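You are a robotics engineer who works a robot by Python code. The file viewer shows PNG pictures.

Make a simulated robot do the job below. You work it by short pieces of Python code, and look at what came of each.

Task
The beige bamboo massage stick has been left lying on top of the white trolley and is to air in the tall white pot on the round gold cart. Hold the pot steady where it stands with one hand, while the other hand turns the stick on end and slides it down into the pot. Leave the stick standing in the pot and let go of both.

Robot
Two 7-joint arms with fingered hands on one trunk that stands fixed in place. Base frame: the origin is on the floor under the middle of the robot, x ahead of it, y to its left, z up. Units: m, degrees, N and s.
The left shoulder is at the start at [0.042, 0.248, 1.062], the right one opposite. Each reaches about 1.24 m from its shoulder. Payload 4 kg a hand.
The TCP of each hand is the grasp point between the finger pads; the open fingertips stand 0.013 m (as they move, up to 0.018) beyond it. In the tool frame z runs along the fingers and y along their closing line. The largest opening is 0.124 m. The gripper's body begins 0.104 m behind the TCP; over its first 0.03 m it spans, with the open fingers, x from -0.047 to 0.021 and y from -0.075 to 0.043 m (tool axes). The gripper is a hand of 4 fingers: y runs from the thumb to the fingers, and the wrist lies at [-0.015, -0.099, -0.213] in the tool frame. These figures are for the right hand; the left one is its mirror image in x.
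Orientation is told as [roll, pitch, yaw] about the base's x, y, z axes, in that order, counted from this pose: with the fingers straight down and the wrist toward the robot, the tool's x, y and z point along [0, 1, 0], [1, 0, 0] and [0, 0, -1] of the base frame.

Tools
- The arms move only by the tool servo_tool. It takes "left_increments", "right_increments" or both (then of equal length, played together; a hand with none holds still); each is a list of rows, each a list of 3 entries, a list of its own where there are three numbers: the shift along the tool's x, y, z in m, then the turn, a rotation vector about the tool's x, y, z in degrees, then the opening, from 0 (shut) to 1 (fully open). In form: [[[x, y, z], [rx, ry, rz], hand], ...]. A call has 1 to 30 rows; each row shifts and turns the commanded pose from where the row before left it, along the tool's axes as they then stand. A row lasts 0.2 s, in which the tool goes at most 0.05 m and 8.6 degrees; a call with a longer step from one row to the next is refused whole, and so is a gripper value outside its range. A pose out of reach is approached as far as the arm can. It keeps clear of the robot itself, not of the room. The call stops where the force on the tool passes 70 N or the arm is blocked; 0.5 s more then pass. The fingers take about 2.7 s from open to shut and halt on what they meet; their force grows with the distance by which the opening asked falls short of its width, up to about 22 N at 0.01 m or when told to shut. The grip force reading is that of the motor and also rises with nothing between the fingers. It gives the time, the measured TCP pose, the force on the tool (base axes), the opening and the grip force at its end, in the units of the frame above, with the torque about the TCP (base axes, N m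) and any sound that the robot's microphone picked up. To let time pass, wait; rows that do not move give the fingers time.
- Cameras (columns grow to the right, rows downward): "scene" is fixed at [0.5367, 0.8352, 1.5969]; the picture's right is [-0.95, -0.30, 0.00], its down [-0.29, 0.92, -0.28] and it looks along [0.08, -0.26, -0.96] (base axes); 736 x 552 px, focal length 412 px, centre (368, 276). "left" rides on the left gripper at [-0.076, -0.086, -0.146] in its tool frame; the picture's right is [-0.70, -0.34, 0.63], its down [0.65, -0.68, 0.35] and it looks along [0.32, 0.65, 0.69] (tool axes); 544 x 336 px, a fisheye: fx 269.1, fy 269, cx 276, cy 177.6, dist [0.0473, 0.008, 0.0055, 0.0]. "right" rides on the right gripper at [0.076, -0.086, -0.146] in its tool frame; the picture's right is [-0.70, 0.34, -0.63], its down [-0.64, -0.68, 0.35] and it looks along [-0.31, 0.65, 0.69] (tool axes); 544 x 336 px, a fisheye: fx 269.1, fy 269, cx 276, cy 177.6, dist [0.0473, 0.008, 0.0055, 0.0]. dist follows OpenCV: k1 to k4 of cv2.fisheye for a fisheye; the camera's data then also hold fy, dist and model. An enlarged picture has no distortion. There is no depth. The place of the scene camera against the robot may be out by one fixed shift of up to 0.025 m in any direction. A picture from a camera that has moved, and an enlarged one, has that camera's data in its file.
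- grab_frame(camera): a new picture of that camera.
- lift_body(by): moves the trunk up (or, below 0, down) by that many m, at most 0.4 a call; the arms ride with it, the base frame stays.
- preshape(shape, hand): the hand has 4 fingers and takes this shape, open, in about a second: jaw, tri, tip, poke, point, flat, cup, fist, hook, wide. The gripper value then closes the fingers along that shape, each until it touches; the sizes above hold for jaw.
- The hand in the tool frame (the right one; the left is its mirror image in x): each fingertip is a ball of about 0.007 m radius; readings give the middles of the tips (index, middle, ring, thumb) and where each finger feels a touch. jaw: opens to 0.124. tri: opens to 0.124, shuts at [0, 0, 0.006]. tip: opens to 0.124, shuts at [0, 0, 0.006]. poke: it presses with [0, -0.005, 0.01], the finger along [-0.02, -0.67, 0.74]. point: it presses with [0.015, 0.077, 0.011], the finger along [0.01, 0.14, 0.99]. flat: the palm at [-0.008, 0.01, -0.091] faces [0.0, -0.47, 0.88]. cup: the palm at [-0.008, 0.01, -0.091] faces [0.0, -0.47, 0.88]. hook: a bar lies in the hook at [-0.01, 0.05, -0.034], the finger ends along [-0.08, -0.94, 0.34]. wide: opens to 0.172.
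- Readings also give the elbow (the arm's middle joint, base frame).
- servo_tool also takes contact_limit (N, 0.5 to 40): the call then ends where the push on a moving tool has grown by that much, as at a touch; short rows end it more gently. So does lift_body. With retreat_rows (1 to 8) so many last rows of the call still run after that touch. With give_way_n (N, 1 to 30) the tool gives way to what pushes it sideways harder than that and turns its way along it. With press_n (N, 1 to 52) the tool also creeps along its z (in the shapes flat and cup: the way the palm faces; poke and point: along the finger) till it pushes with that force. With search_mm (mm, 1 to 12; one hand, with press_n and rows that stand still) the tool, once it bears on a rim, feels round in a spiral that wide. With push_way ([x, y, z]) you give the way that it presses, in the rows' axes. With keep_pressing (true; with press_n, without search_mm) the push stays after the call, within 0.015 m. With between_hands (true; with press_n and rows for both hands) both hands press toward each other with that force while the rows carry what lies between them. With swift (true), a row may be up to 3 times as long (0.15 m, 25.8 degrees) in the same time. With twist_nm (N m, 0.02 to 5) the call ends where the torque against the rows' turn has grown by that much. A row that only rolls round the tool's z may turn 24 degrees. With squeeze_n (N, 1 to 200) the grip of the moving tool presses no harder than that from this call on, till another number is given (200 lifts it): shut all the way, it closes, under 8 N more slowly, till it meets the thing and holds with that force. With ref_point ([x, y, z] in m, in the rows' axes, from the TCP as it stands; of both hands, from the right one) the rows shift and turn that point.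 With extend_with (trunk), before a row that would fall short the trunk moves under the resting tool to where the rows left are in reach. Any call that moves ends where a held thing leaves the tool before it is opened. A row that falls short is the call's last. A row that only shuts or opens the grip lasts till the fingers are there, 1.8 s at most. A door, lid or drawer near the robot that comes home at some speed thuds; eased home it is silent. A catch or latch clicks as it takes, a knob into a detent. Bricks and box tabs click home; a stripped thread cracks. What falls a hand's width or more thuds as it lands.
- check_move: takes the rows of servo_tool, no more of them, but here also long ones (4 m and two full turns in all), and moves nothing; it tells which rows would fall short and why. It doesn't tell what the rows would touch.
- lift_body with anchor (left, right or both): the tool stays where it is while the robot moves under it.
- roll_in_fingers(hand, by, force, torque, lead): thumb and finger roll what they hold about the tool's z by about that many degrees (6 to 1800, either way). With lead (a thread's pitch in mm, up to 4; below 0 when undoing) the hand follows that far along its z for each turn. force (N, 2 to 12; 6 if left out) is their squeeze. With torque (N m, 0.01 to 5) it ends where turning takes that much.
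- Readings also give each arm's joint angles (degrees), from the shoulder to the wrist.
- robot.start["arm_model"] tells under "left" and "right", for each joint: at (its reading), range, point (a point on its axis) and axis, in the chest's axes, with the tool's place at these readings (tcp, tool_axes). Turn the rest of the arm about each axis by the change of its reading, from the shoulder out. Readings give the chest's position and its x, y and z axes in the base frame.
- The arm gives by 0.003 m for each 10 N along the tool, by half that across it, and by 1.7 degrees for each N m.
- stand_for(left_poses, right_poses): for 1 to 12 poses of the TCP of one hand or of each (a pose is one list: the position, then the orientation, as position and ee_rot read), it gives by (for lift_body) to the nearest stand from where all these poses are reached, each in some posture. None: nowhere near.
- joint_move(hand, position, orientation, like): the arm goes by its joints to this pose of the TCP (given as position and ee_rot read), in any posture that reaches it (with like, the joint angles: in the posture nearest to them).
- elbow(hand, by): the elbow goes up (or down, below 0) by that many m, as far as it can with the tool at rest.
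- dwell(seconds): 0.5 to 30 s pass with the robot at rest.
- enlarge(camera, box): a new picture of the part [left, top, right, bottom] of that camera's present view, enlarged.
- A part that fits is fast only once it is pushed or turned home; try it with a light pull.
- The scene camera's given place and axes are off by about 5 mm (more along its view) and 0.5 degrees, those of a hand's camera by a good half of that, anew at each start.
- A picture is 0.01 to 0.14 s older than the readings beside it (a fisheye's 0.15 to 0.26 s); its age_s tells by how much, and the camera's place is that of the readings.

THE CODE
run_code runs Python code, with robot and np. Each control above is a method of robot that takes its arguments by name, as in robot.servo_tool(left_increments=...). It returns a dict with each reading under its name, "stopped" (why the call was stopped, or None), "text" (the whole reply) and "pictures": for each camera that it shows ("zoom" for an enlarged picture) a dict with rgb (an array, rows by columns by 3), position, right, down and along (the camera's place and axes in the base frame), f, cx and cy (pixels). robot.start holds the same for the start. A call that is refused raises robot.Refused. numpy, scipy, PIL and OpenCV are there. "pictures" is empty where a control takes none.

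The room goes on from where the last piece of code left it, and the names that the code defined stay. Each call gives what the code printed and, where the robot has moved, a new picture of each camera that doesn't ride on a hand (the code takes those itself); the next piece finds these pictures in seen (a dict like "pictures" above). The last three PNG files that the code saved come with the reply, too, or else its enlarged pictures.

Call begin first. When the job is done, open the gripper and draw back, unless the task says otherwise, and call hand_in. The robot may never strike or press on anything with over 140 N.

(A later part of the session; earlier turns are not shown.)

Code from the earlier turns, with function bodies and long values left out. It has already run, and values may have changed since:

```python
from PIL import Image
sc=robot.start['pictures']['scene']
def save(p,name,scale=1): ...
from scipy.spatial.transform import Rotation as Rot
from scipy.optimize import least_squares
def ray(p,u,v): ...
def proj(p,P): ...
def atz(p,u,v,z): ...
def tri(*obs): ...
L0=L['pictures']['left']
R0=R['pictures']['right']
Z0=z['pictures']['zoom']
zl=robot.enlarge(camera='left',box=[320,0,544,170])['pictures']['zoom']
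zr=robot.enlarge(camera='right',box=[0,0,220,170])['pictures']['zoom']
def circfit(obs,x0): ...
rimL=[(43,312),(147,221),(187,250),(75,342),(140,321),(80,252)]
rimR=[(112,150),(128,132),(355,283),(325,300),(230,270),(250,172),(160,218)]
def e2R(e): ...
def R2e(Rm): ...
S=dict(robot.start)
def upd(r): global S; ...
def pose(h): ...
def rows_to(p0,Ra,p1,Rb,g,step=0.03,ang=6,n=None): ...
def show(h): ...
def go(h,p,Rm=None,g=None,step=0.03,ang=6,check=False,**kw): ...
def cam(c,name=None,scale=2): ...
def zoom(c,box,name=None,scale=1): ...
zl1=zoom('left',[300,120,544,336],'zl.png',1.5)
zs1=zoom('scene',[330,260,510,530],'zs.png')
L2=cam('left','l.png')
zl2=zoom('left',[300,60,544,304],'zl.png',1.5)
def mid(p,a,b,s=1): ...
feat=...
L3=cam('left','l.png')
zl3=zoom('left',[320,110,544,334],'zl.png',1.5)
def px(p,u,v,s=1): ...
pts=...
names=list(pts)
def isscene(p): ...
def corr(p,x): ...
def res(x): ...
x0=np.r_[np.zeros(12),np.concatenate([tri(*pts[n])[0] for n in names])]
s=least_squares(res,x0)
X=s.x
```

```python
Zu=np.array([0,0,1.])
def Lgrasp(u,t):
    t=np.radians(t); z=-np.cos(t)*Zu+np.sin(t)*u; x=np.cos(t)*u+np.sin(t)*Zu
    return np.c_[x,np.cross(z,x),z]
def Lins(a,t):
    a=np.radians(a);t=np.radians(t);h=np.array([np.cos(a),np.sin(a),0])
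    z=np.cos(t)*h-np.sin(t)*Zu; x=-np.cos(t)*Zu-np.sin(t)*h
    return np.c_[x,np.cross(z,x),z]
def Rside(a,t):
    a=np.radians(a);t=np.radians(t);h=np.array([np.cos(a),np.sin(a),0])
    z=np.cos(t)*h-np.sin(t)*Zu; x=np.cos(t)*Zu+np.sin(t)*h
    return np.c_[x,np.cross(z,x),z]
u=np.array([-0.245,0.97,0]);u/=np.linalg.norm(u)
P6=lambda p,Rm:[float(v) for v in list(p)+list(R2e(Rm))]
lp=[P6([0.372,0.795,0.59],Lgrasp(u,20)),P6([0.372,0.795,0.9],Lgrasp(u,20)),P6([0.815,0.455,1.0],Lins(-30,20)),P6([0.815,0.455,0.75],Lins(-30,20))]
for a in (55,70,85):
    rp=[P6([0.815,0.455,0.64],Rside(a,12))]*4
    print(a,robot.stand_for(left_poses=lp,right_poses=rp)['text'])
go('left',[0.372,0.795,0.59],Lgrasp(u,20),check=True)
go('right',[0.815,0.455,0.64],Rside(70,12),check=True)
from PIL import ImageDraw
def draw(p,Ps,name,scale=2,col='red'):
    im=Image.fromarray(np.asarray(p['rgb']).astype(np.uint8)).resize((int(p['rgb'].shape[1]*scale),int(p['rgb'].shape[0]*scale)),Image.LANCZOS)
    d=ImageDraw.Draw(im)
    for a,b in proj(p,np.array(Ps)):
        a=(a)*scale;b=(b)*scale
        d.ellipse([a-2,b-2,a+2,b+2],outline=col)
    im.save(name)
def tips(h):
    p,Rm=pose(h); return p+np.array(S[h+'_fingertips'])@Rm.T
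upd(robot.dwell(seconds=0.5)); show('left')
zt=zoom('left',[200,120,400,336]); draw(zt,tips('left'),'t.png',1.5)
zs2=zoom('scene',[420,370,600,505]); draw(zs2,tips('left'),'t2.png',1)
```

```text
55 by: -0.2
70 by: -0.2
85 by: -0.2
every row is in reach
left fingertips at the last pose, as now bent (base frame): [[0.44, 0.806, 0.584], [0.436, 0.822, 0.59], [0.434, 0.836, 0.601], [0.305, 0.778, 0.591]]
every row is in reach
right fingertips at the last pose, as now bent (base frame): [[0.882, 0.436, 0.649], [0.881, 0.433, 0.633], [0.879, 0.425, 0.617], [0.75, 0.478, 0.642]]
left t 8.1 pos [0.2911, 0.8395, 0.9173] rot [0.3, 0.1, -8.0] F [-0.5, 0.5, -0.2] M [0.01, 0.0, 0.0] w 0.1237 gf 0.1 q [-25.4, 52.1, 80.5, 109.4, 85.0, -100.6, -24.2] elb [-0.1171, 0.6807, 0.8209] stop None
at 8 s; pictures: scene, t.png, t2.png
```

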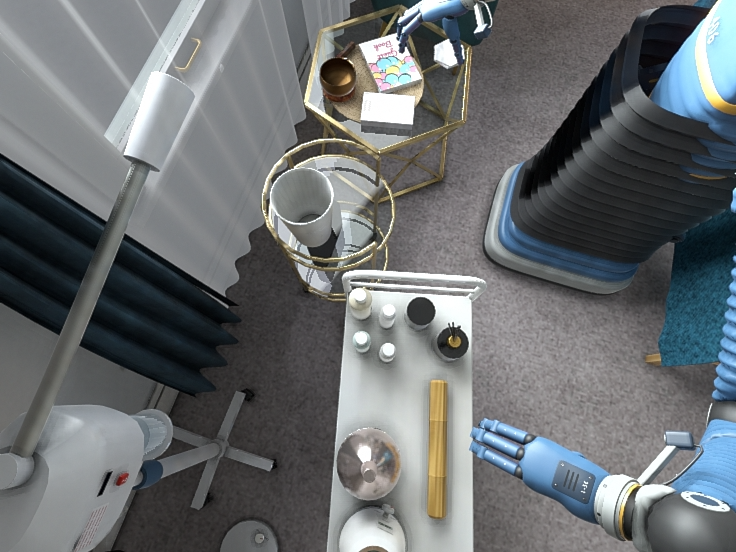

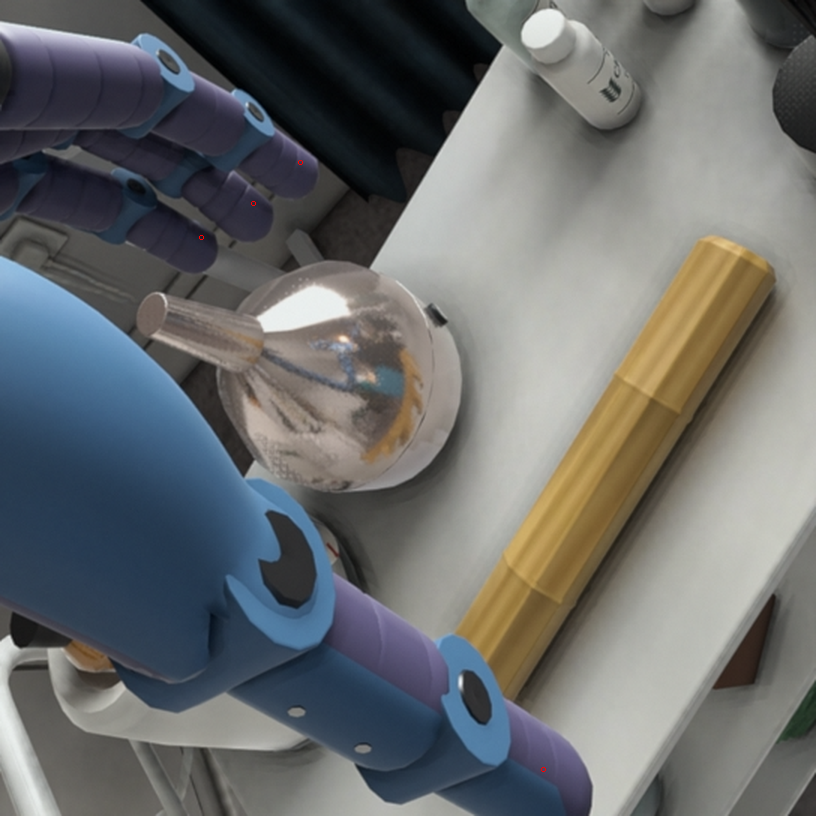

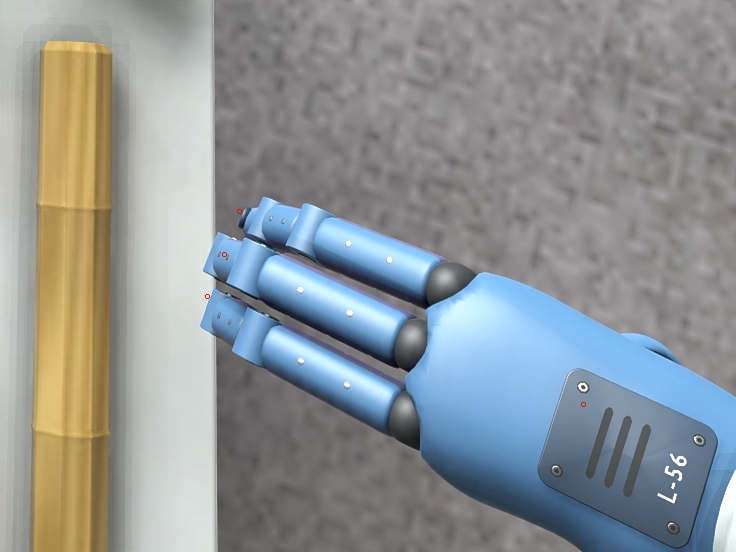

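```python
AM=robot.start['arm_model']
def fk(h,q,cp=None,ca=None):
    m=AM[h]; cp=np.array(S['chest position']) if cp is None else cp; ca=np.array(S['chest axes']).T if ca is None else ca
    Rm=np.eye(3);t=np.zeros(3);J=[]
    for i in range(7):
        a=np.array(m['axis'][i]);a/=np.linalg.norm(a);p=np.array(m['point'][i])
        J.append(cp+ca@(Rm@p+t))
        Ri=Rot.from_rotvec(a*np.radians(q[i]-m['at'][i])).as_matrix()
        t=t+Rm@(p-Ri@p);Rm=Rm@Ri
    return cp+ca@(Rm@np.array(m['tcp'])+t),ca@Rm@np.array(m['tool_axes']).T,np.array(J)
p,Rm,J=fk('left',S['left_joint angles']);print(p,R2e(Rm),J, S['chest position'],S['chest axes'])
def ik(h,p,Rm,q0,dz=0,elbz=None):
    cp=np.array(S['chest position'])+[0,0,dz];rg=np.array(AM[h]['range'])
    def r(q):
        a,B,J=fk(h,q,cp)
        return np.r_[(a-p)*100,Rot.from_matrix(B@Rm.T).as_rotvec()*30,(q-q0)*0.0005,0 if elbz is None else (J[3][2]-elbz)*2]
    s=least_squares(r,np.clip(q0,rg[:,0]+1,rg[:,1]-1),bounds=(rg[:,0],rg[:,1]))
    a,B,J=fk(h,s.x,cp)
    return np.round(s.x),round(float(np.linalg.norm(a-p)),4),round(float(np.degrees(Rot.from_matrix(B@Rm.T).magnitude())),1),J[3].round(2),J[5].round(2)
ql=np.array(S['left_joint angles']);qr=np.array(S['right_joint angles'])
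for dz in (0,-0.1):
    print('dz',dz)
    for ez in (0.8,0.95):
        print(' grasp',ik('left',np.array([0.372,0.795,0.59]),Lgrasp(u,20),ql,dz,ez))
        for a in (-15,-40):
            for zz in (1.0,0.75): print(' ins',a,zz,ik('left',np.array([0.815,0.455,zz]),Lins(a,20),np.array([20,40,30,100,0,0,0.]),dz,ez))
    for a in (50,70,90): print(' right',a,ik('right',np.array([0.815,0.455,0.64]),Rside(a,12),qr,dz,0.8))
```

```text
[0.2881 0.8366 0.9249] [ 0.5178  0.0522 -7.9002] [[ 0.0407  0.1623  1.0628]
 [ 0.0407  0.2476  1.0628]
 [-0.013   0.3706  0.9833]
 [-0.1174  0.68    0.8182]
 [-0.0218  0.762   0.9133]
 [ 0.192   0.8631  1.1383]
 [ 0.2248  0.859   1.0943]] [0.0056, 0.0035, 1.0668] [[0.9879, -0.0006, -0.1552], [0.0, 1.0, -0.0041], [0.1553, 0.004, 0.9879]]
dz 0
 grasp (array([-36.,  46.,  41., 116.,  33., -58.,   9.]), 0.0, 0.0, array([-0.18,  0.64,  0.8 ]), array([0.29, 0.71, 0.8 ]))
 ins -15 1.0 (array([ 58., -23.,  42., 119., -17., -70.,  41.]), 0.0, 0.0, array([0.43, 0.07, 0.77]), array([0.59, 0.41, 1.06]))
 ins -15 0.75 (array([ 32.,  57., -35., 111., -11., -63., 155.]), 0.0, 0.0, array([0.19, 0.67, 0.8 ]), array([0.59, 0.41, 0.81]))
 ins -40 1.0 (array([ 65., -17.,  52., 113.,   5., -90.,  24.]), 0.0, 0.0, array([0.47, 0.12, 0.8 ]), array([0.59, 0.51, 1.06]))
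 ins -40 0.75 (array([ 23.,  59., -22., 106.,  10., -30., 130.]), 0.0, 0.0, array([0.14, 0.68, 0.8 ]), array([0.59, 0.51, 0.81]))
 grasp (array([-59.,  60.,  45., 116.,  30., -47.,  32.]), 0.0, 0.0, array([-0.17,  0.71,  0.95]), array([0.29, 0.71, 0.8 ]))
 ins -15 1.0 (array([ 58., -23.,  42., 119., -17., -70.,  41.]), 0.0001, 0.0, array([0.43, 0.07, 0.77]), array([0.59, 0.41, 1.06]))
 ins -15 0.75 (array([ 56.,  66., -68., 111.,  -9., -65., 172.]), 0.0, 0.0, array([0.23, 0.71, 0.91]), array([0.59, 0.41, 0.81]))
 ins -40 1.0 (array([ 75., -23.,  64., 113.,  -2., -90.,  11.]), 0.0001, 0.0, array([0.5 , 0.07, 0.88]), array([0.59, 0.51, 1.06]))
 ins -40 0.75 (array([ 56.,  72., -68., 106., -11., -31., 170.]), 0.0, 0.0, array([0.19, 0.73, 0.94]), array([0.59, 0.51, 0.81]))
 right 50 (array([ 56., -15., -78.,  57., -38., -56., 172.]), 0.0, 0.0, array([ 0.41, -0.08,  0.74]), array([0.6 , 0.36, 0.67]))
 right 70 (array([ 61.,  -8., -82.,  60., -33., -35., 172.]), 0.0, 0.0, array([ 0.45, -0.14,  0.75]), array([0.65, 0.29, 0.67]))
 right 90 (array([ 63.,  -7., -79.,  54., -35.,  -8., 172.]), 0.0, 0.0, array([ 0.46, -0.15,  0.77]), array([0.72, 0.24, 0.67]))
dz -0.1
 grasp (array([-50.,  54.,  54., 121.,  41., -60.,  16.]), 0.0, 0.0, array([-0.19,  0.69,  0.8 ]), array([0.29, 0.71, 0.8 ]))
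 ins -15 1.0 (array([ 69., -23.,  42., 117., -24., -76.,  40.]), 0.0, 0.0, array([0.48, 0.07, 0.74]), array([0.59, 0.41, 1.06]))
 ins -15 0.75 (array([ 49.,  66., -49., 116.,  -1., -68., 158.]), 0.0, 0.0, array([0.21, 0.71, 0.8 ]), array([0.59, 0.41, 0.81]))
 ins -40 1.0 (array([ 77., -18.,  54., 112.,  -5., -95.,  21.]), 0.0, 0.0, array([0.52, 0.11, 0.8 ]), array([0.59, 0.51, 1.06]))
 ins -40 0.75 (array([ 37.,  69., -34., 110.,  15., -35., 137.]), 0.0, 0.0, array([0.16, 0.73, 0.8 ]), array([0.59, 0.51, 0.81]))
 grasp (array([-66.,  59.,  61., 121.,  41., -53.,  26.]), 0.0, 0.0, array([-0.18,  0.71,  0.88]), array([0.29, 0.71, 0.8 ]))
 ins -15 1.0 (array([ 69., -23.,  42., 117., -24., -76.,  40.]), 0.0001, 0.0, array([0.48, 0.07, 0.74]), array([0.59, 0.41, 1.06]))
 ins -15 0.75 (array([ 80.,  71., -86., 116.,   1., -68., 172.]), 0.0, 0.0, array([0.24, 0.73, 0.9 ]), array([0.59, 0.41, 0.81]))
 ins -40 1.0 (array([ 86., -23.,  64., 112., -12., -93.,  11.]), 0.0001, 0.0, array([0.52, 0.07, 0.87]), array([0.59, 0.51, 1.06]))
 ins -40 0.75 (array([  93.,   77., -101.,  110.,   -2.,  -32.,  171.]), 0.0, 0.0, array([0.19, 0.75, 0.94]), array([0.59, 0.51, 0.81]))
 right 50 (array([ 69., -12., -87.,  67., -21., -66., 172.]), 0.0, 0.0, array([ 0.48, -0.11,  0.72]), array([0.6 , 0.36, 0.67]))
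 right 70 (array([ 73.,  -5., -90.,  69., -18., -43., 172.]), 0.0, 0.0, array([ 0.5 , -0.16,  0.74]), array([0.65, 0.29, 0.67]))
 right 90 (array([ 75.,  -3., -90.,  64., -18., -17., 172.]), 0.0, 0.0, array([ 0.52, -0.19,  0.76]), array([0.72, 0.24, 0.67]))
at 8 s; pictures: none, as the robot has not moved
```

```python
def ikfree(h,p,Rm,q0,dz,j3):
    cp=np.array(S['chest position'])+[0,0,dz]
    def r(q):
        a,B,J=fk(h,q,cp)
        return np.r_[(a-p)*100,Rot.from_matrix(B@Rm.T).as_rotvec()*30,(q[2]-j3)*0.2]
    s=least_squares(r,q0,method='lm'); q=(s.x+180)%360-180
    a,B,J=fk(h,q,cp)
    alt=q.copy();alt[4]+=180;alt[5]*=-1;alt[6]+=180;alt=(alt+180)%360-180
    return np.round(q),np.round(alt[4:]),round(s.cost,3),J[3].round(2),J[5].round(2)
for dz in (0,):
  for a in (50,70):
    for j3 in (-20,-40,-60,-80): print('R',dz,a,ikfree('right',np.array([0.815,0.455,0.64]),Rside(a,12),np.array([56,-15,j3,57,-38,-56,160.]),dz,j3))
  for a in (-20,-45,-70):
    for zz in (1.0,0.75):
      for j3 in (0,-30,-60): print('L',a,zz,ikfree('left',np.array([0.815,0.455,zz]),Lins(a,20),np.array([32,57,j3,111,-11,-63,140.]),dz,j3))
```

```text
R 0 50 (array([ 29., -37., -20.,  57., -87., -24., 147.]), array([ 93.,  24., -33.]), np.float64(0.0), array([0.21, 0.08, 0.69]), array([0.6 , 0.36, 0.67]))
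R 0 50 (array([ 36., -27., -40.,  57., -69., -37., 152.]), array([111.,  37., -28.]), np.float64(0.0), array([0.27, 0.01, 0.67]), array([0.6 , 0.36, 0.67]))
R 0 50 (array([ 46., -19., -60.,  57., -52., -48., 162.]), array([128.,  48., -18.]), np.float64(0.0), array([ 0.35, -0.05,  0.69]), array([0.6 , 0.36, 0.67]))
R 0 50 (array([ 58., -15., -80.,  57., -36., -57., 174.]), array([144.,  57.,  -6.]), np.float64(0.0), array([ 0.42, -0.08,  0.74]), array([0.6 , 0.36, 0.67]))
R 0 70 (array([ 32., -31., -20.,  60., -12., -13.,  76.]), array([ 168.,   13., -104.]), np.float64(0.0), array([0.24, 0.03, 0.67]), array([0.65, 0.29, 0.67]))
R 0 70 (array([ 39., -21., -40.,  60., -34., -19., 122.]), array([146.,  19., -58.]), np.float64(0.0), array([ 0.3 , -0.04,  0.66]), array([0.65, 0.29, 0.67]))
R 0 70 (array([ 48., -13., -60.,  60., -37., -27., 150.]), array([143.,  27., -30.]), np.float64(0.0), array([ 0.37, -0.1 ,  0.69]), array([0.65, 0.29, 0.67]))
R 0 70 (array([ 60.,  -8., -80.,  60., -34., -35., 171.]), array([146.,  35.,  -9.]), np.float64(0.0), array([ 0.44, -0.14,  0.75]), array([0.65, 0.29, 0.67]))
L -20 1.0 (array([ 38.,  34.,   0., 118.,   8., -76., 105.]), array([-172.,   76.,  -75.]), np.float64(0.0), array([0.28, 0.54, 0.71]), array([0.59, 0.43, 1.06]))
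L -20 1.0 (array([ 49.,  63., -30., 118.,  15., -70., 138.]), array([-165.,   70.,  -42.]), np.float64(0.0), array([0.23, 0.7 , 0.89]), array([0.59, 0.43, 1.06]))
L -20 1.0 (array([ 72.,  72., -60., 118.,  17., -66., 151.]), array([-163.,   66.,  -29.]), np.float64(0.0), array([0.22, 0.73, 1.  ]), array([0.59, 0.43, 1.06]))
L -20 0.75 (array([ 18.,  29.,   0., 110.,  -5., -52., 112.]), array([175.,  52., -68.]), np.float64(0.0), array([0.15, 0.5 , 0.62]), array([0.59, 0.43, 0.81]))
L -20 0.75 (array([ 28.,  57., -30., 110.,  -9., -56., 150.]), array([171.,  56., -30.]), np.float64(0.0), array([0.17, 0.67, 0.79]), array([0.59, 0.43, 0.81]))
L -20 0.75 (array([ 49.,  67., -60., 110.,  -9., -58., 168.]), array([171.,  58., -12.]), np.float64(0.0), array([0.21, 0.71, 0.9 ]), array([0.59, 0.43, 0.81]))
L -45 1.0 (array([ 35.,  48.,   0., 111.,  43., -57.,  91.]), array([-137.,   57.,  -89.]), np.float64(0.0), array([0.23, 0.63, 0.77]), array([0.6 , 0.53, 1.06]))
L -45 1.0 (array([ 48.,  72., -30., 111.,  41., -39., 117.]), array([-139.,   39.,  -63.]), np.float64(0.0), array([0.18, 0.74, 0.94]), array([0.6 , 0.53, 1.06]))
L -45 1.0 (array([ 72.,  78., -60., 111.,  37., -33., 129.]), array([-143.,   33.,  -51.]), np.float64(0.0), array([0.17, 0.75, 1.02]), array([0.6 , 0.53, 1.06]))
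L -45 0.75 (array([ 18.,  40.,   0., 104.,  37., -35.,  82.]), array([-143.,   35.,  -98.]), np.float64(0.0), array([0.14, 0.58, 0.67]), array([0.6 , 0.53, 0.81]))
L -45 0.75 (array([ 28.,  64., -30., 104.,  12., -23., 133.]), array([-168.,   23.,  -47.]), np.float64(0.0), array([0.15, 0.71, 0.84]), array([0.6 , 0.53, 0.81]))
L -45 0.75 (array([ 50.,  72., -60., 104.,  -9., -23., 164.]), array([171.,  23., -16.]), np.float64(0.0), array([0.18, 0.73, 0.93]), array([0.6 , 0.53, 0.81]))
L -70 1.0 (array([-24., 132.,   0.,  98.,  77.,  30., 117.]), array([-103.,  -30.,  -63.]), np.float64(0.0), array([0.26, 0.64, 1.33]), array([0.65, 0.61, 1.06]))
L -70 1.0 (array([ 51.,  69., -30.,  98.,  99., -34.,  55.]), array([ -81.,   34., -125.]), np.float64(0.0), array([0.2 , 0.73, 0.94]), array([0.65, 0.61, 1.06]))
L -70 1.0 (array([ 73.,  76., -60.,  98., 111., -25.,  50.]), array([ -69.,   25., -130.]), np.float64(0.0), array([0.19, 0.74, 1.01]), array([0.65, 0.61, 1.06]))
L -70 0.75 (array([-52., 138.,   0.,  91.,  99.,  51.,  96.]), array([-81., -51., -84.]), np.float64(0.0), array([0.4 , 0.59, 1.22]), array([0.65, 0.61, 0.81]))
L -70 0.75 (array([  34.,   62.,  -30.,   91.,  -66.,   22., -155.]), array([114., -22.,  25.]), np.float64(0.0), array([0.18, 0.7 , 0.84]), array([0.65, 0.61, 0.81]))
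L -70 0.75 (array([ 53.,  70., -60.,  91., 152., -13.,  -2.]), array([-28.,  13., 178.]), np.float64(0.0), array([0.2 , 0.73, 0.93]), array([0.65, 0.61, 0.81]))
at 8 s; pictures: none, as the robot has not moved
```

```python
upd(robot.preshape(shape='wide',hand='right')); print(S['right_fingertips'],S['right_gripper_width'])
go('right',[0.70,0.22,0.79],Rside(62,18),check=True)
go('right',[0.70,0.22,0.79],Rside(62,18))
upd(robot.dwell(seconds=0.5));show('right');show('left');print(S['chest position'],S['chest axes'])
R1=cam('right','r.png')
```

```text
[[0.0087, 0.092, -0.0122], [-0.0093, 0.0919, -0.0115], [-0.0268, 0.0904, -0.0139], [0.0, -0.0913, -0.0147]] 0.1697
every row is in reach
right fingertips at the last pose, as now bent (base frame): [[0.776, 0.167, 0.803], [0.774, 0.164, 0.786], [0.769, 0.157, 0.771], [0.612, 0.249, 0.796]]
right t 12.8 pos [0.7, 0.2172, 0.7919] rot [72.0, 0.2, -28.0] F [-0.1, -0.2, -0.3] M [0.0, 0.0, -0.04] w 0.1711 gf 0.1 q [37.2, 8.2, -50.7, 113.4, -14.2, -60.2, 118.2] elb [0.3088, -0.2951, 0.6167] stop None
right t 13.3 pos [0.7, 0.2173, 0.792] rot [72.0, 0.2, -28.0] F [-1.1, -1.2, 0.3] M [0.03, 0.02, -0.01] w 0.1711 gf 0.1 q [37.2, 8.2, -50.7, 113.4, -14.2, -60.2, 118.2] elb [0.3088, -0.2951, 0.6167] stop None
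left t 13.3 pos [0.2909, 0.8397, 0.9172] rot [0.3, 0.1, -7.9] F [0.6, 0.2, -0.8] M [0.01, -0.02, 0.03] w 0.1237 gf 0.0 q [-25.4, 52.1, 80.5, 109.5, 85.0, -100.6, -24.2] elb [-0.1171, 0.6807, 0.8209] stop None
[0.0036, 0.0054, 1.0663] [[0.988, -0.0007, -0.1545], [0.0, 1.0, -0.0047], [0.1545, 0.0046, 0.988]]
at 13 s; pictures: scene, r.png
```

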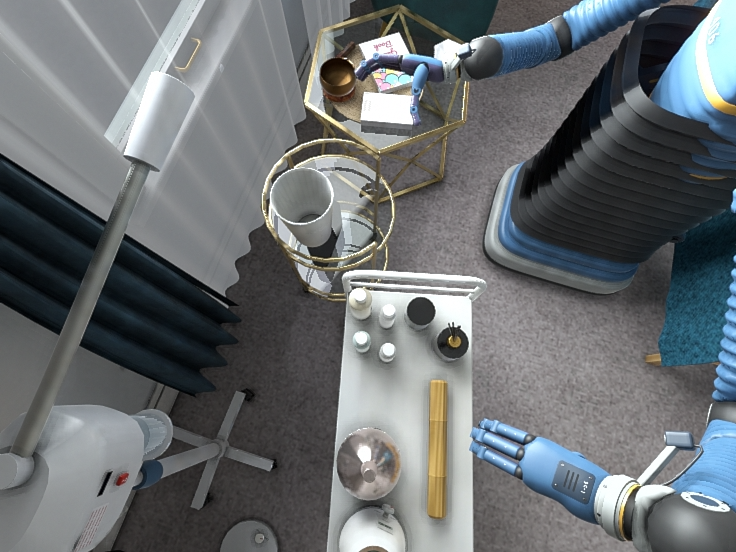

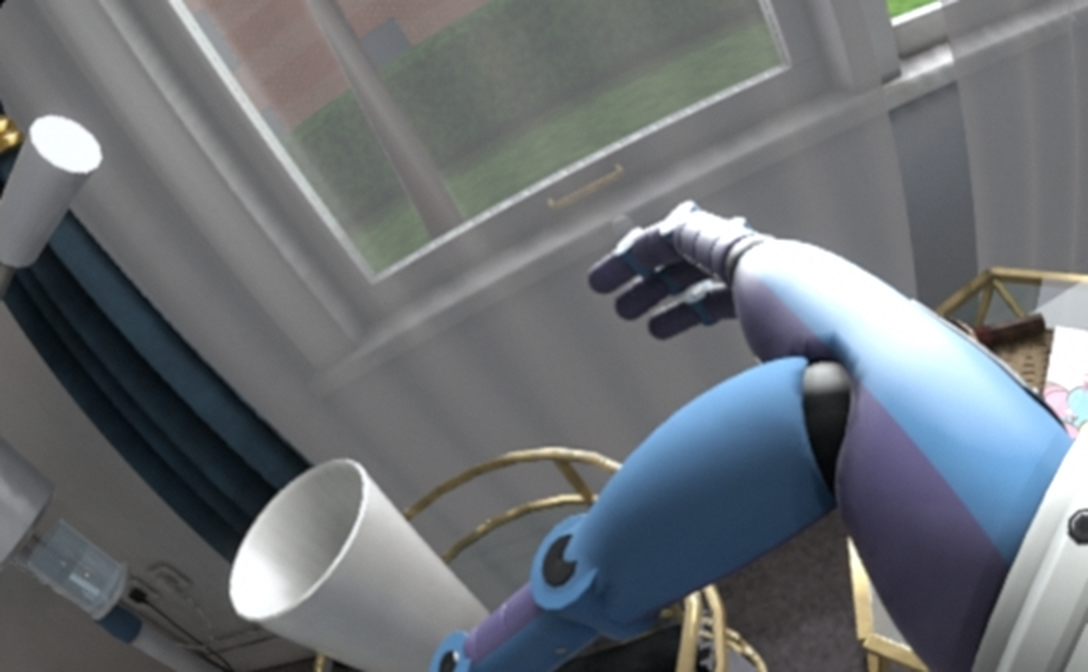

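```python
zr1=zoom('right',[70,190,290,336],'zr.png',1.5)
print('hex corner',tri((sc,379,151),px(R0,305,440,2)))
print('bowl',tri((sc,338,75),px(R0,536,394,2)))
print('nozzle',tri((sc,172,82),px(R1,65,143,2)))
print('steam arm base',tri((sc,22,462),px(L3,228,198,2)))
upd(robot.elbow(hand='right',by=0.14));show('right')
```

```text
hex corner (array([0.7301, 0.0983, 0.418 ]), [np.float64(0.003645250065526662), np.float64(0.003645250065526643)])
bowl (array([ 0.9299, -0.087 ,  0.4792]), [np.float64(0.008447178302872272), np.float64(0.008447178302872295)])
nozzle (array([0.9666, 0.4868, 1.0604]), [np.float64(0.006646018186384809), np.float64(0.0066460181863849666)])
steam arm base (array([0.9711, 1.0607, 0.9733]), [np.float64(0.007225907968657468), np.float64(0.007225907968657247)])
right t 14.9 pos [0.6992, 0.2179, 0.7903] rot [72.1, 0.2, -28.0] F [-0.1, 0.2, -1.1] M [-0.04, -0.02, -0.02] w 0.1711 gf 0.1 q [60.3, 19.6, -75.3, 113.5, -11.8, -66.6, 147.9] elb [0.4387, -0.3881, 0.7545] stop None
at 15 s; pictures: scene, zr.png
```

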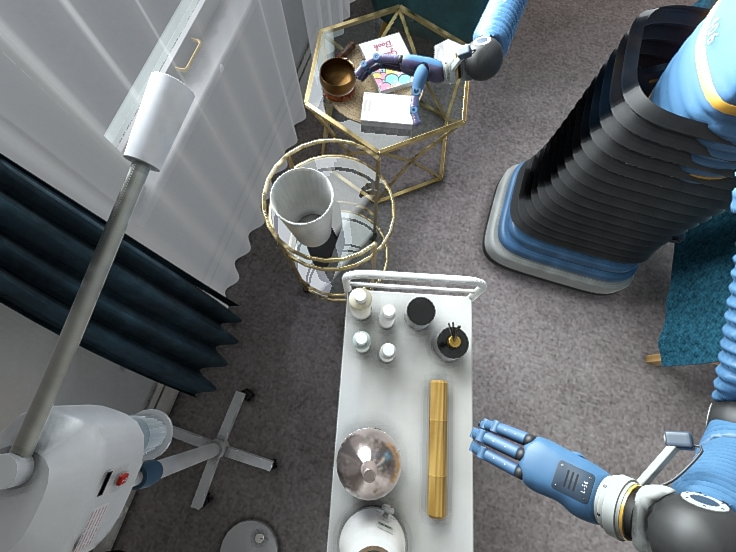

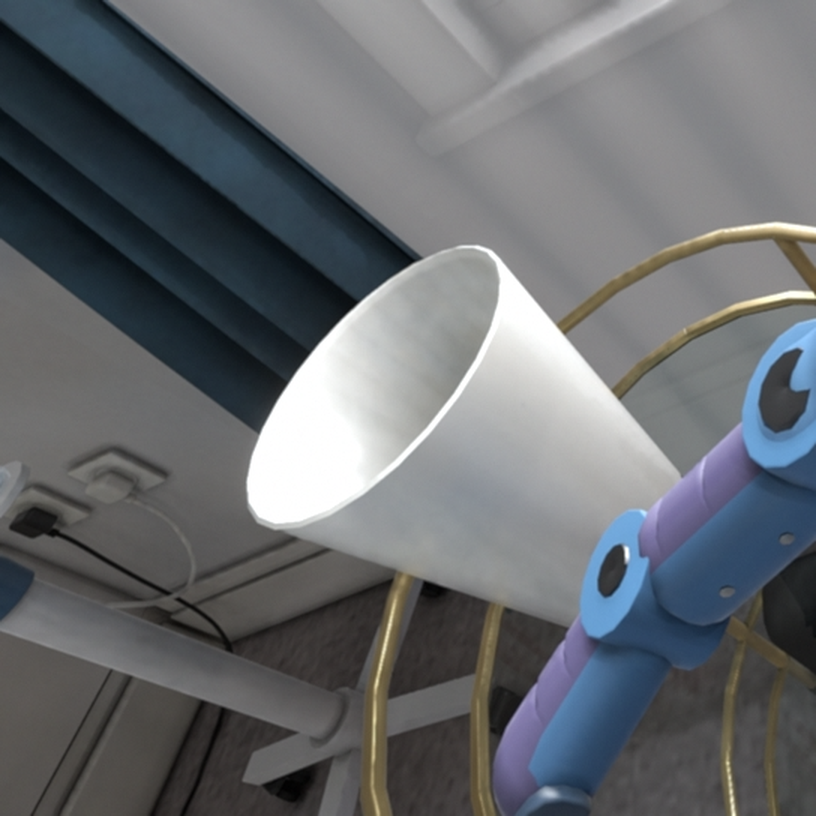

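```python
rimR1=[(a/1.5,b/1.5) for a,b in [(247,485),(275,529),(330,514),(400,463),(460,392),(499,300),(497,258),(470,245),(410,266),(350,312),(285,388)]]
print(circfit([(zr,rimR),(zr1,rimR1)],[.82,.45,.71,.07]))
print(circfit([(zl,rimL),(zr,rimR),(zr1,rimR1)],[.82,.45,.71,.07]))
Rp=Rside(65,15)
go('right',np.array([0.817,0.453,0.64])-0.16*Rp[:,2],Rp)
upd(robot.dwell(seconds=0.5))
R2=cam('right','r.png');zr2=zoom('right',[90,130,330,336],'zr.png',1.5)
```

```text
(array([0.8286, 0.4688, 0.7051, 0.077 ]), array([ 0.0002,  0.0005, -0.002 , -0.0008,  0.0028,  0.0011,  0.0005,
       -0.0018, -0.0011, -0.0002,  0.0006,  0.0005, -0.0011,  0.0008,
        0.0011,  0.0006,  0.0004,  0.0002]))
(array([0.8189, 0.4586, 0.7119, 0.0746]), array([-0.0017, -0.0002,  0.0008,  0.0017,  0.003 , -0.0024, -0.    ,
        0.001 , -0.0013, -0.0016,  0.0015,  0.0023, -0.0007, -0.0023,
       -0.0023, -0.001 ,  0.0001,  0.0002, -0.0009,  0.0014,  0.0019,
        0.0011,  0.0007,  0.0002]))
right t 16.6 pos [0.7532, 0.3123, 0.6826] rot [75.0, -0.4, -25.0] F [-0.5, -0.4, 1.2] M [0.0, 0.01, -0.03] w 0.1711 gf 0.0 q [53.6, 8.9, -74.3, 91.9, -24.0, -50.1, 152.4] elb [0.4179, -0.2915, 0.7012] stop None
at 17 s; pictures: scene, r.png, zr.png
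```

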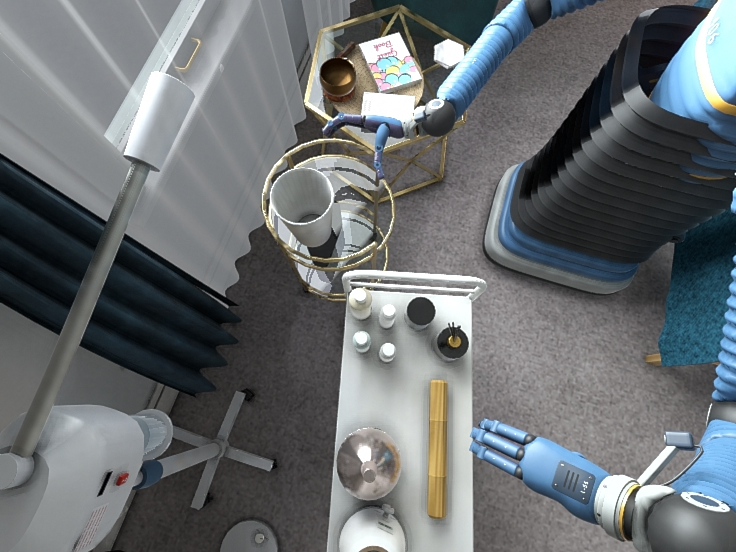

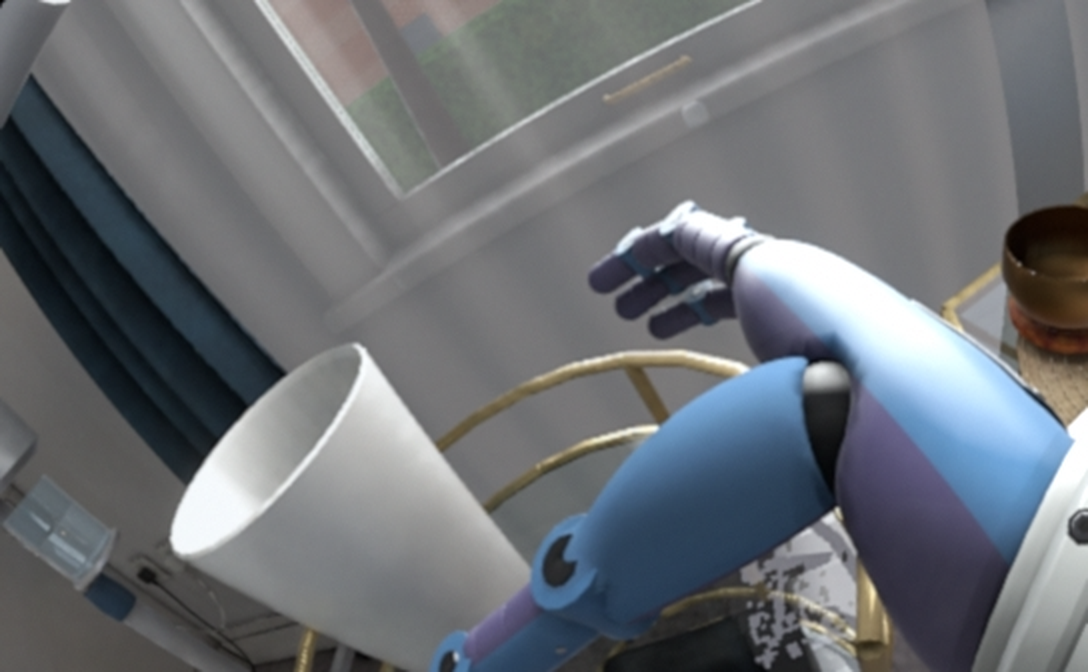

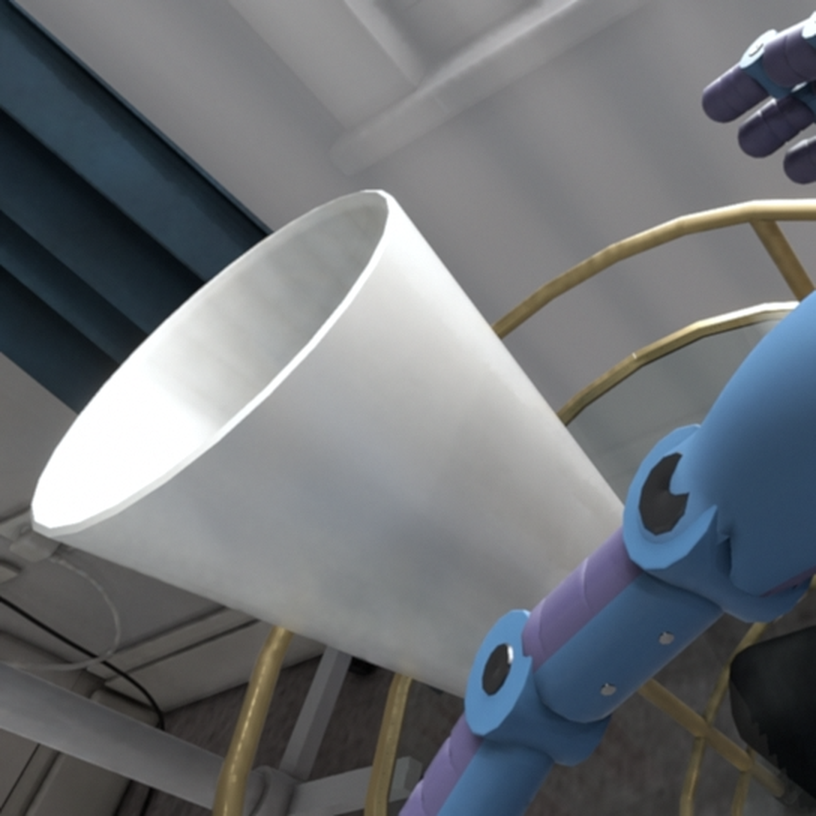

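```python
rimR2=[(a/1.5,b/1.5) for a,b in [(32,505),(45,535),(85,527),(200,455),(300,361),(380,252),(388,205),(370,190),(300,216),(200,287),(100,388)]]
print(circfit([(zr,rimR),(zr1,rimR1),(zr2,rimR2)],[.82,.45,.71,.07]))
cf,_=circfit([(zl,rimL),(zr,rimR),(zr1,rimR1),(zr2,rimR2)],[.82,.45,.71,.07]);print(cf)
def raddist(p,u,v,c):
    o,d=ray(p,u,v); t=((c[0]-o[0])*d[0]+(c[1]-o[1])*d[1])/(d[0]**2+d[1]**2); P=o+t*d
    return round(np.hypot(P[0]-c[0],P[1]-c[1]),4),round(P[2],3)
for a,b in [(395,199),(500,340),(560,418),(620,505),(60,543),(280,628),(400,673),(460,695)]: print(raddist(zr2,a/1.5,b/1.5,cf))
Rg=Lgrasp(u,18)
go('left',[0.345,0.86,0.88],Lgrasp(u,5))
go('left',[0.352,0.845,0.74],Lgrasp(u,8))
upd(robot.dwell(seconds=0.5));show('right')
L4=cam('left','l.png');zl4=zoom('left',[250,110,480,336],'zl.png',1.5)
```

```text
(array([0.8204, 0.4592, 0.7118, 0.0748]), array([ 0.0005,  0.001 , -0.002 , -0.0012,  0.0023,  0.0016,  0.0002,
       -0.0023, -0.0013, -0.0001,  0.0008,  0.0008, -0.0007,  0.0009,
        0.001 ,  0.0003,  0.    , -0.0002, -0.0009, -0.0002,  0.0003,
        0.001 ,  0.001 ,  0.0006, -0.0011,  0.0003,  0.0008,  0.0015,
        0.0008]))
[0.8189 0.4584 0.7121 0.0745]
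(np.float64(0.0763), np.float64(0.71))
(np.float64(0.0678), np.float64(0.631))
(np.float64(0.0626), np.float64(0.577))
(np.float64(0.0535), np.float64(0.509))
(np.float64(0.0731), np.float64(0.705))
(np.float64(0.0644), np.float64(0.624))
(np.float64(0.0576), np.float64(0.564))
(np.float64(0.0534), np.float64(0.528))
left t 18.2 pos [0.3457, 0.8585, 0.8789] rot [4.9, 0.2, 14.0] F [0.0, 0.0, -0.6] M [0.03, 0.06, 0.0] w 0.1237 gf 0.1 q [-26.2, 52.5, 72.6, 112.8, 66.4, -90.2, -5.2] elb [-0.1165, 0.6843, 0.8214] stop None
left t 19.7 pos [0.3503, 0.8457, 0.7439] rot [7.7, 0.0, 14.5] F [0.0, -0.7, -0.4] M [-0.01, 0.01, 0.01] w 0.1237 gf 0.0 q [-27.4, 44.1, 61.8, 114.6, 56.9, -78.2, -7.1] elb [-0.1506, 0.6322, 0.7679] stop None
right t 20.2 pos [0.7531, 0.3124, 0.6823] rot [74.9, -0.4, -25.1] F [0.4, -0.6, 0.8] M [0.0, 0.02, -0.02] w 0.1711 gf 0.0 q [53.5, 8.8, -74.3, 91.8, -24.0, -50.2, 152.4] elb [0.4139, -0.2931, 0.6998] stop None
at 20 s; pictures: scene, l.png, zl.png
```

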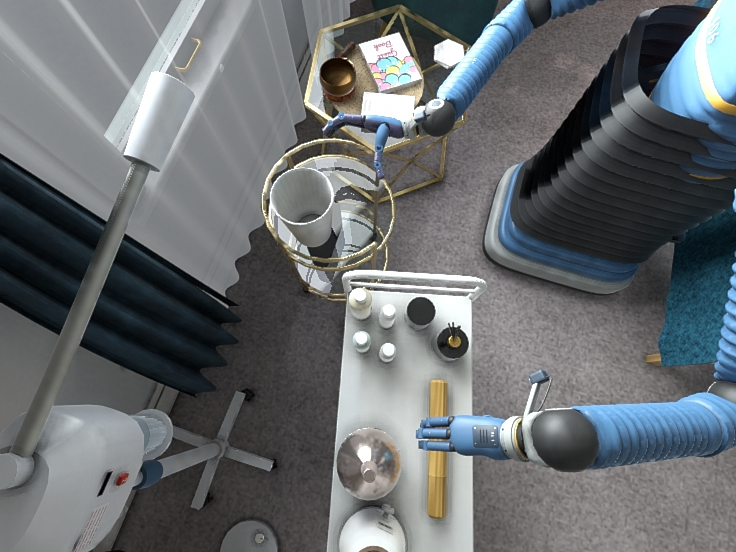

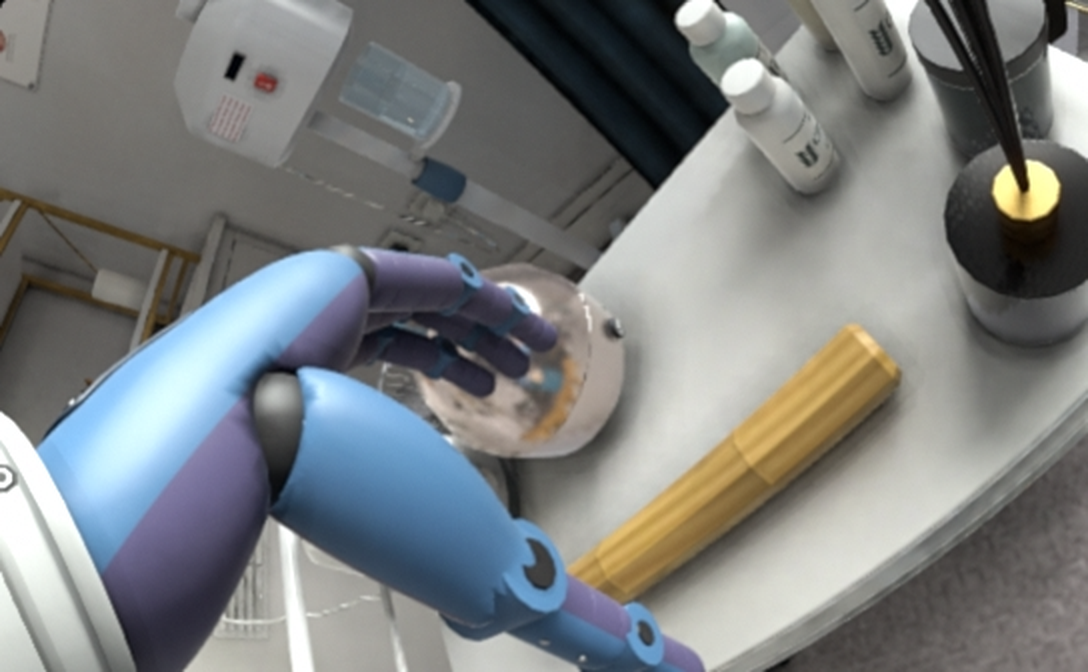

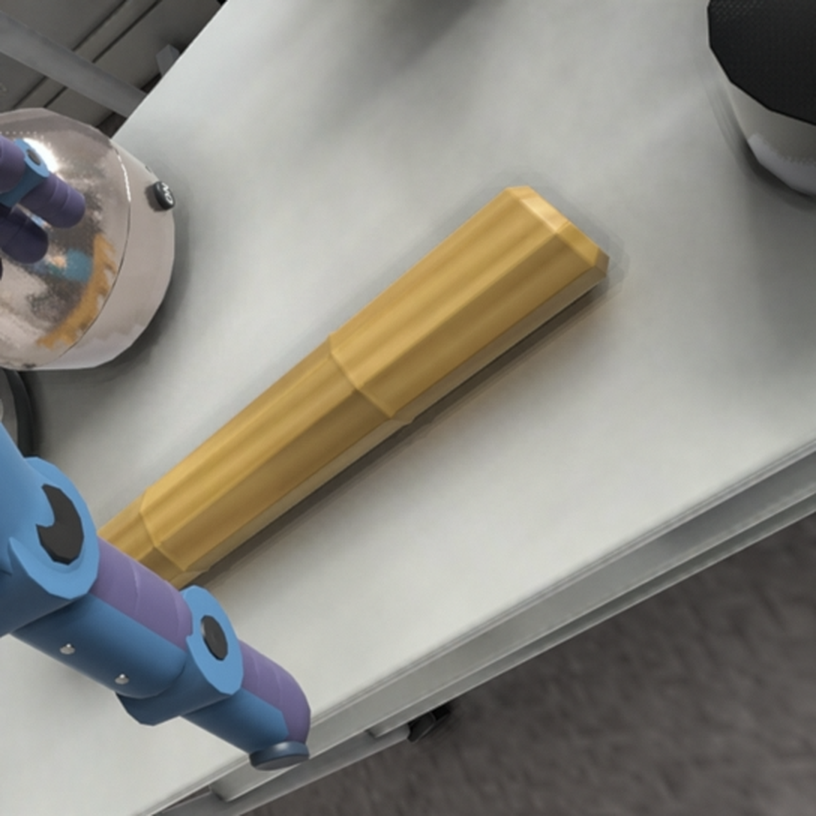

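```python
m1=mid(zl4,(329,336),(413,423),1.5);m2=mid(zl4,(143,493),(206,573),1.5);m0=mid(zl4,(504,189),(606,276),1.5)
pts['node1'].append(m1[0]);pts['node2'].append(m2[0]);pts['end1'].append(m0[0])
pts['cap'].append(px(L4,1026,191,2));pts['wb'].append(px(L4,742,77,2));pts['gb'].append(px(L4,695,16,2))
x0=np.r_[np.zeros(12),np.concatenate([tri(*pts[n])[0] for n in names])]
s=least_squares(res,x0,loss='soft_l1'); X=s.x; print(s.cost,X[:3],np.degrees(X[3:6]),X[6:9],np.degrees(X[9:12]))
for i,n in enumerate(names): print(n,X[12+3*i:15+3*i], tri(*[o for o in pts[n] if not isscene(o[0])])[0] if sum(not isscene(o[0]) for o in pts[n])>1 else '')
for m,i in ((m1,0),(m2,1),(m0,2)): print(2*np.linalg.norm(X[12+3*i:15+3*i]-zl4['position'])*np.sin(m[1]/2))
zs4=zoom('scene',[390,360,530,465]); draw(zs4,tips('left'),'t2.png',1,'yellow')
```

```text
49.839516513909615 [-0.0059  0.0043 -0.0117] [-0.4801  0.3043 -0.1029] [ 0.0004  0.0063 -0.0098] [ 0.0214 -0.0518  0.0197]
node1 [0.3587 0.8369 0.6082] [0.3688 0.8375 0.601 ]
node2 [0.3302 0.9477 0.6084] [0.3394 0.9477 0.6047]
end1 [0.3789 0.7571 0.6095] [0.3898 0.7572 0.5997]
end2 [0.3094 1.0267 0.5899] [0.3204 1.0297 0.5815]
vtop [0.4833 0.9634 0.7954] [0.4995 0.9667 0.7838]
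wb [0.511  0.7312 0.6887] [0.5208 0.7315 0.6828]
gb [0.5733 0.7262 0.697 ] [0.585  0.7267 0.6909]
cap [0.3782 0.666  0.675 ] [0.5088 0.5902 0.4175]
reed [0.4084 0.661  0.7993] 
rail1 [0.6207 0.4695 0.5838] 
handle [0.3572 0.5291 0.7233] 
corner [0.3519 0.5339 0.5918] 
0.04182573329123689
0.04164695012597194
0.040010539420612064
at 20 s; pictures: t2.png
```

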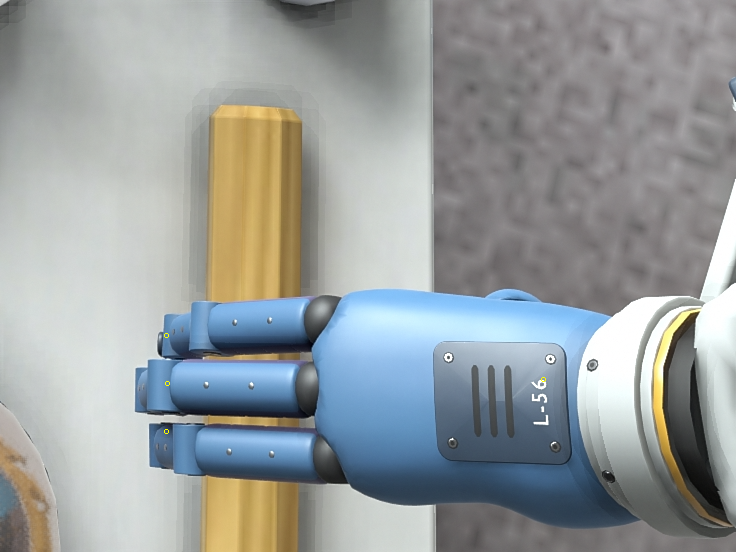

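```python
def L_(o,zz): return atz(o[0],o[1],o[2],zz)
for zz in (0.59,0.6,0.61):
    print(zz,'scene',np.linalg.norm(L_(feat['end1'][2][0],zz)-L_(feat['node2'][2][0],zz)),L_(feat['end1'][2][0],zz),'hand',np.linalg.norm(L_(m0[0],zz)-L_(m2[0],zz)),L_(m0[0],zz),L_(m2[0],zz))
u=np.array([-0.25,0.968,0]);u/=np.linalg.norm(u)
Rg=Lgrasp(u,18)
G=np.array([0.385,0.755,0.6])+0.043*u
go('left',G+[0,0.02,0.13],Lgrasp(u,14),g=0.68)
go('left',G+[0,0,0.065],Rg,step=0.015,contact_limit=6)
upd(robot.dwell(seconds=0.5));print(S['left_fingertips'])
L5=cam('left','l.png');zl5=zoom('left',[230,130,450,336],'zl.png',1.5)
zs5=zoom('scene',[380,300,540,420],'zs.png')
```

```text
0.59 scene 0.2036655651229739 [0.3853 0.7578 0.59  ] hand 0.2067569524706687 [0.3957 0.7614 0.59  ] [0.3427 0.9613 0.59  ]
0.6 scene 0.20164286609503693 [0.3868 0.7586 0.6   ] hand 0.19959281690342445 [0.3921 0.7605 0.6   ] [0.3408 0.9534 0.6   ]
0.61 scene 0.19962016706709998 [0.3883 0.7594 0.61  ] hand 0.19242868133618019 [0.3884 0.7595 0.61  ] [0.339  0.9454 0.61  ]
left t 21.0 pos [0.374, 0.8159, 0.7277] rot [14.2, -0.2, 14.6] F [-0.1, -0.5, 0.2] M [0.0, -0.01, -0.02] w 0.0894 gf 0.7 q [-27.2, 44.5, 55.7, 119.1, 47.3, -76.4, -2.4] elb [-0.1458, 0.6343, 0.7659] stop None
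left t 24.0 pos [0.3751, 0.7981, 0.6661] rot [18.0, 0.3, 14.5] F [-0.7, -0.2, -0.6] M [0.02, -0.03, 0.0] w 0.0832 gf 0.1 q [-27.6, 41.4, 48.8, 120.1, 38.5, -71.9, -1.1] elb [-0.1608, 0.6118, 0.7507] stop None
[[-0.0082, 0.0487, 0.0045], [0.0094, 0.0491, 0.0048], [0.025, 0.0503, 0.0001], [0.0005, -0.05, 0.0041]]
at 24 s; pictures: scene, l.png, zl.png, zs.png
```

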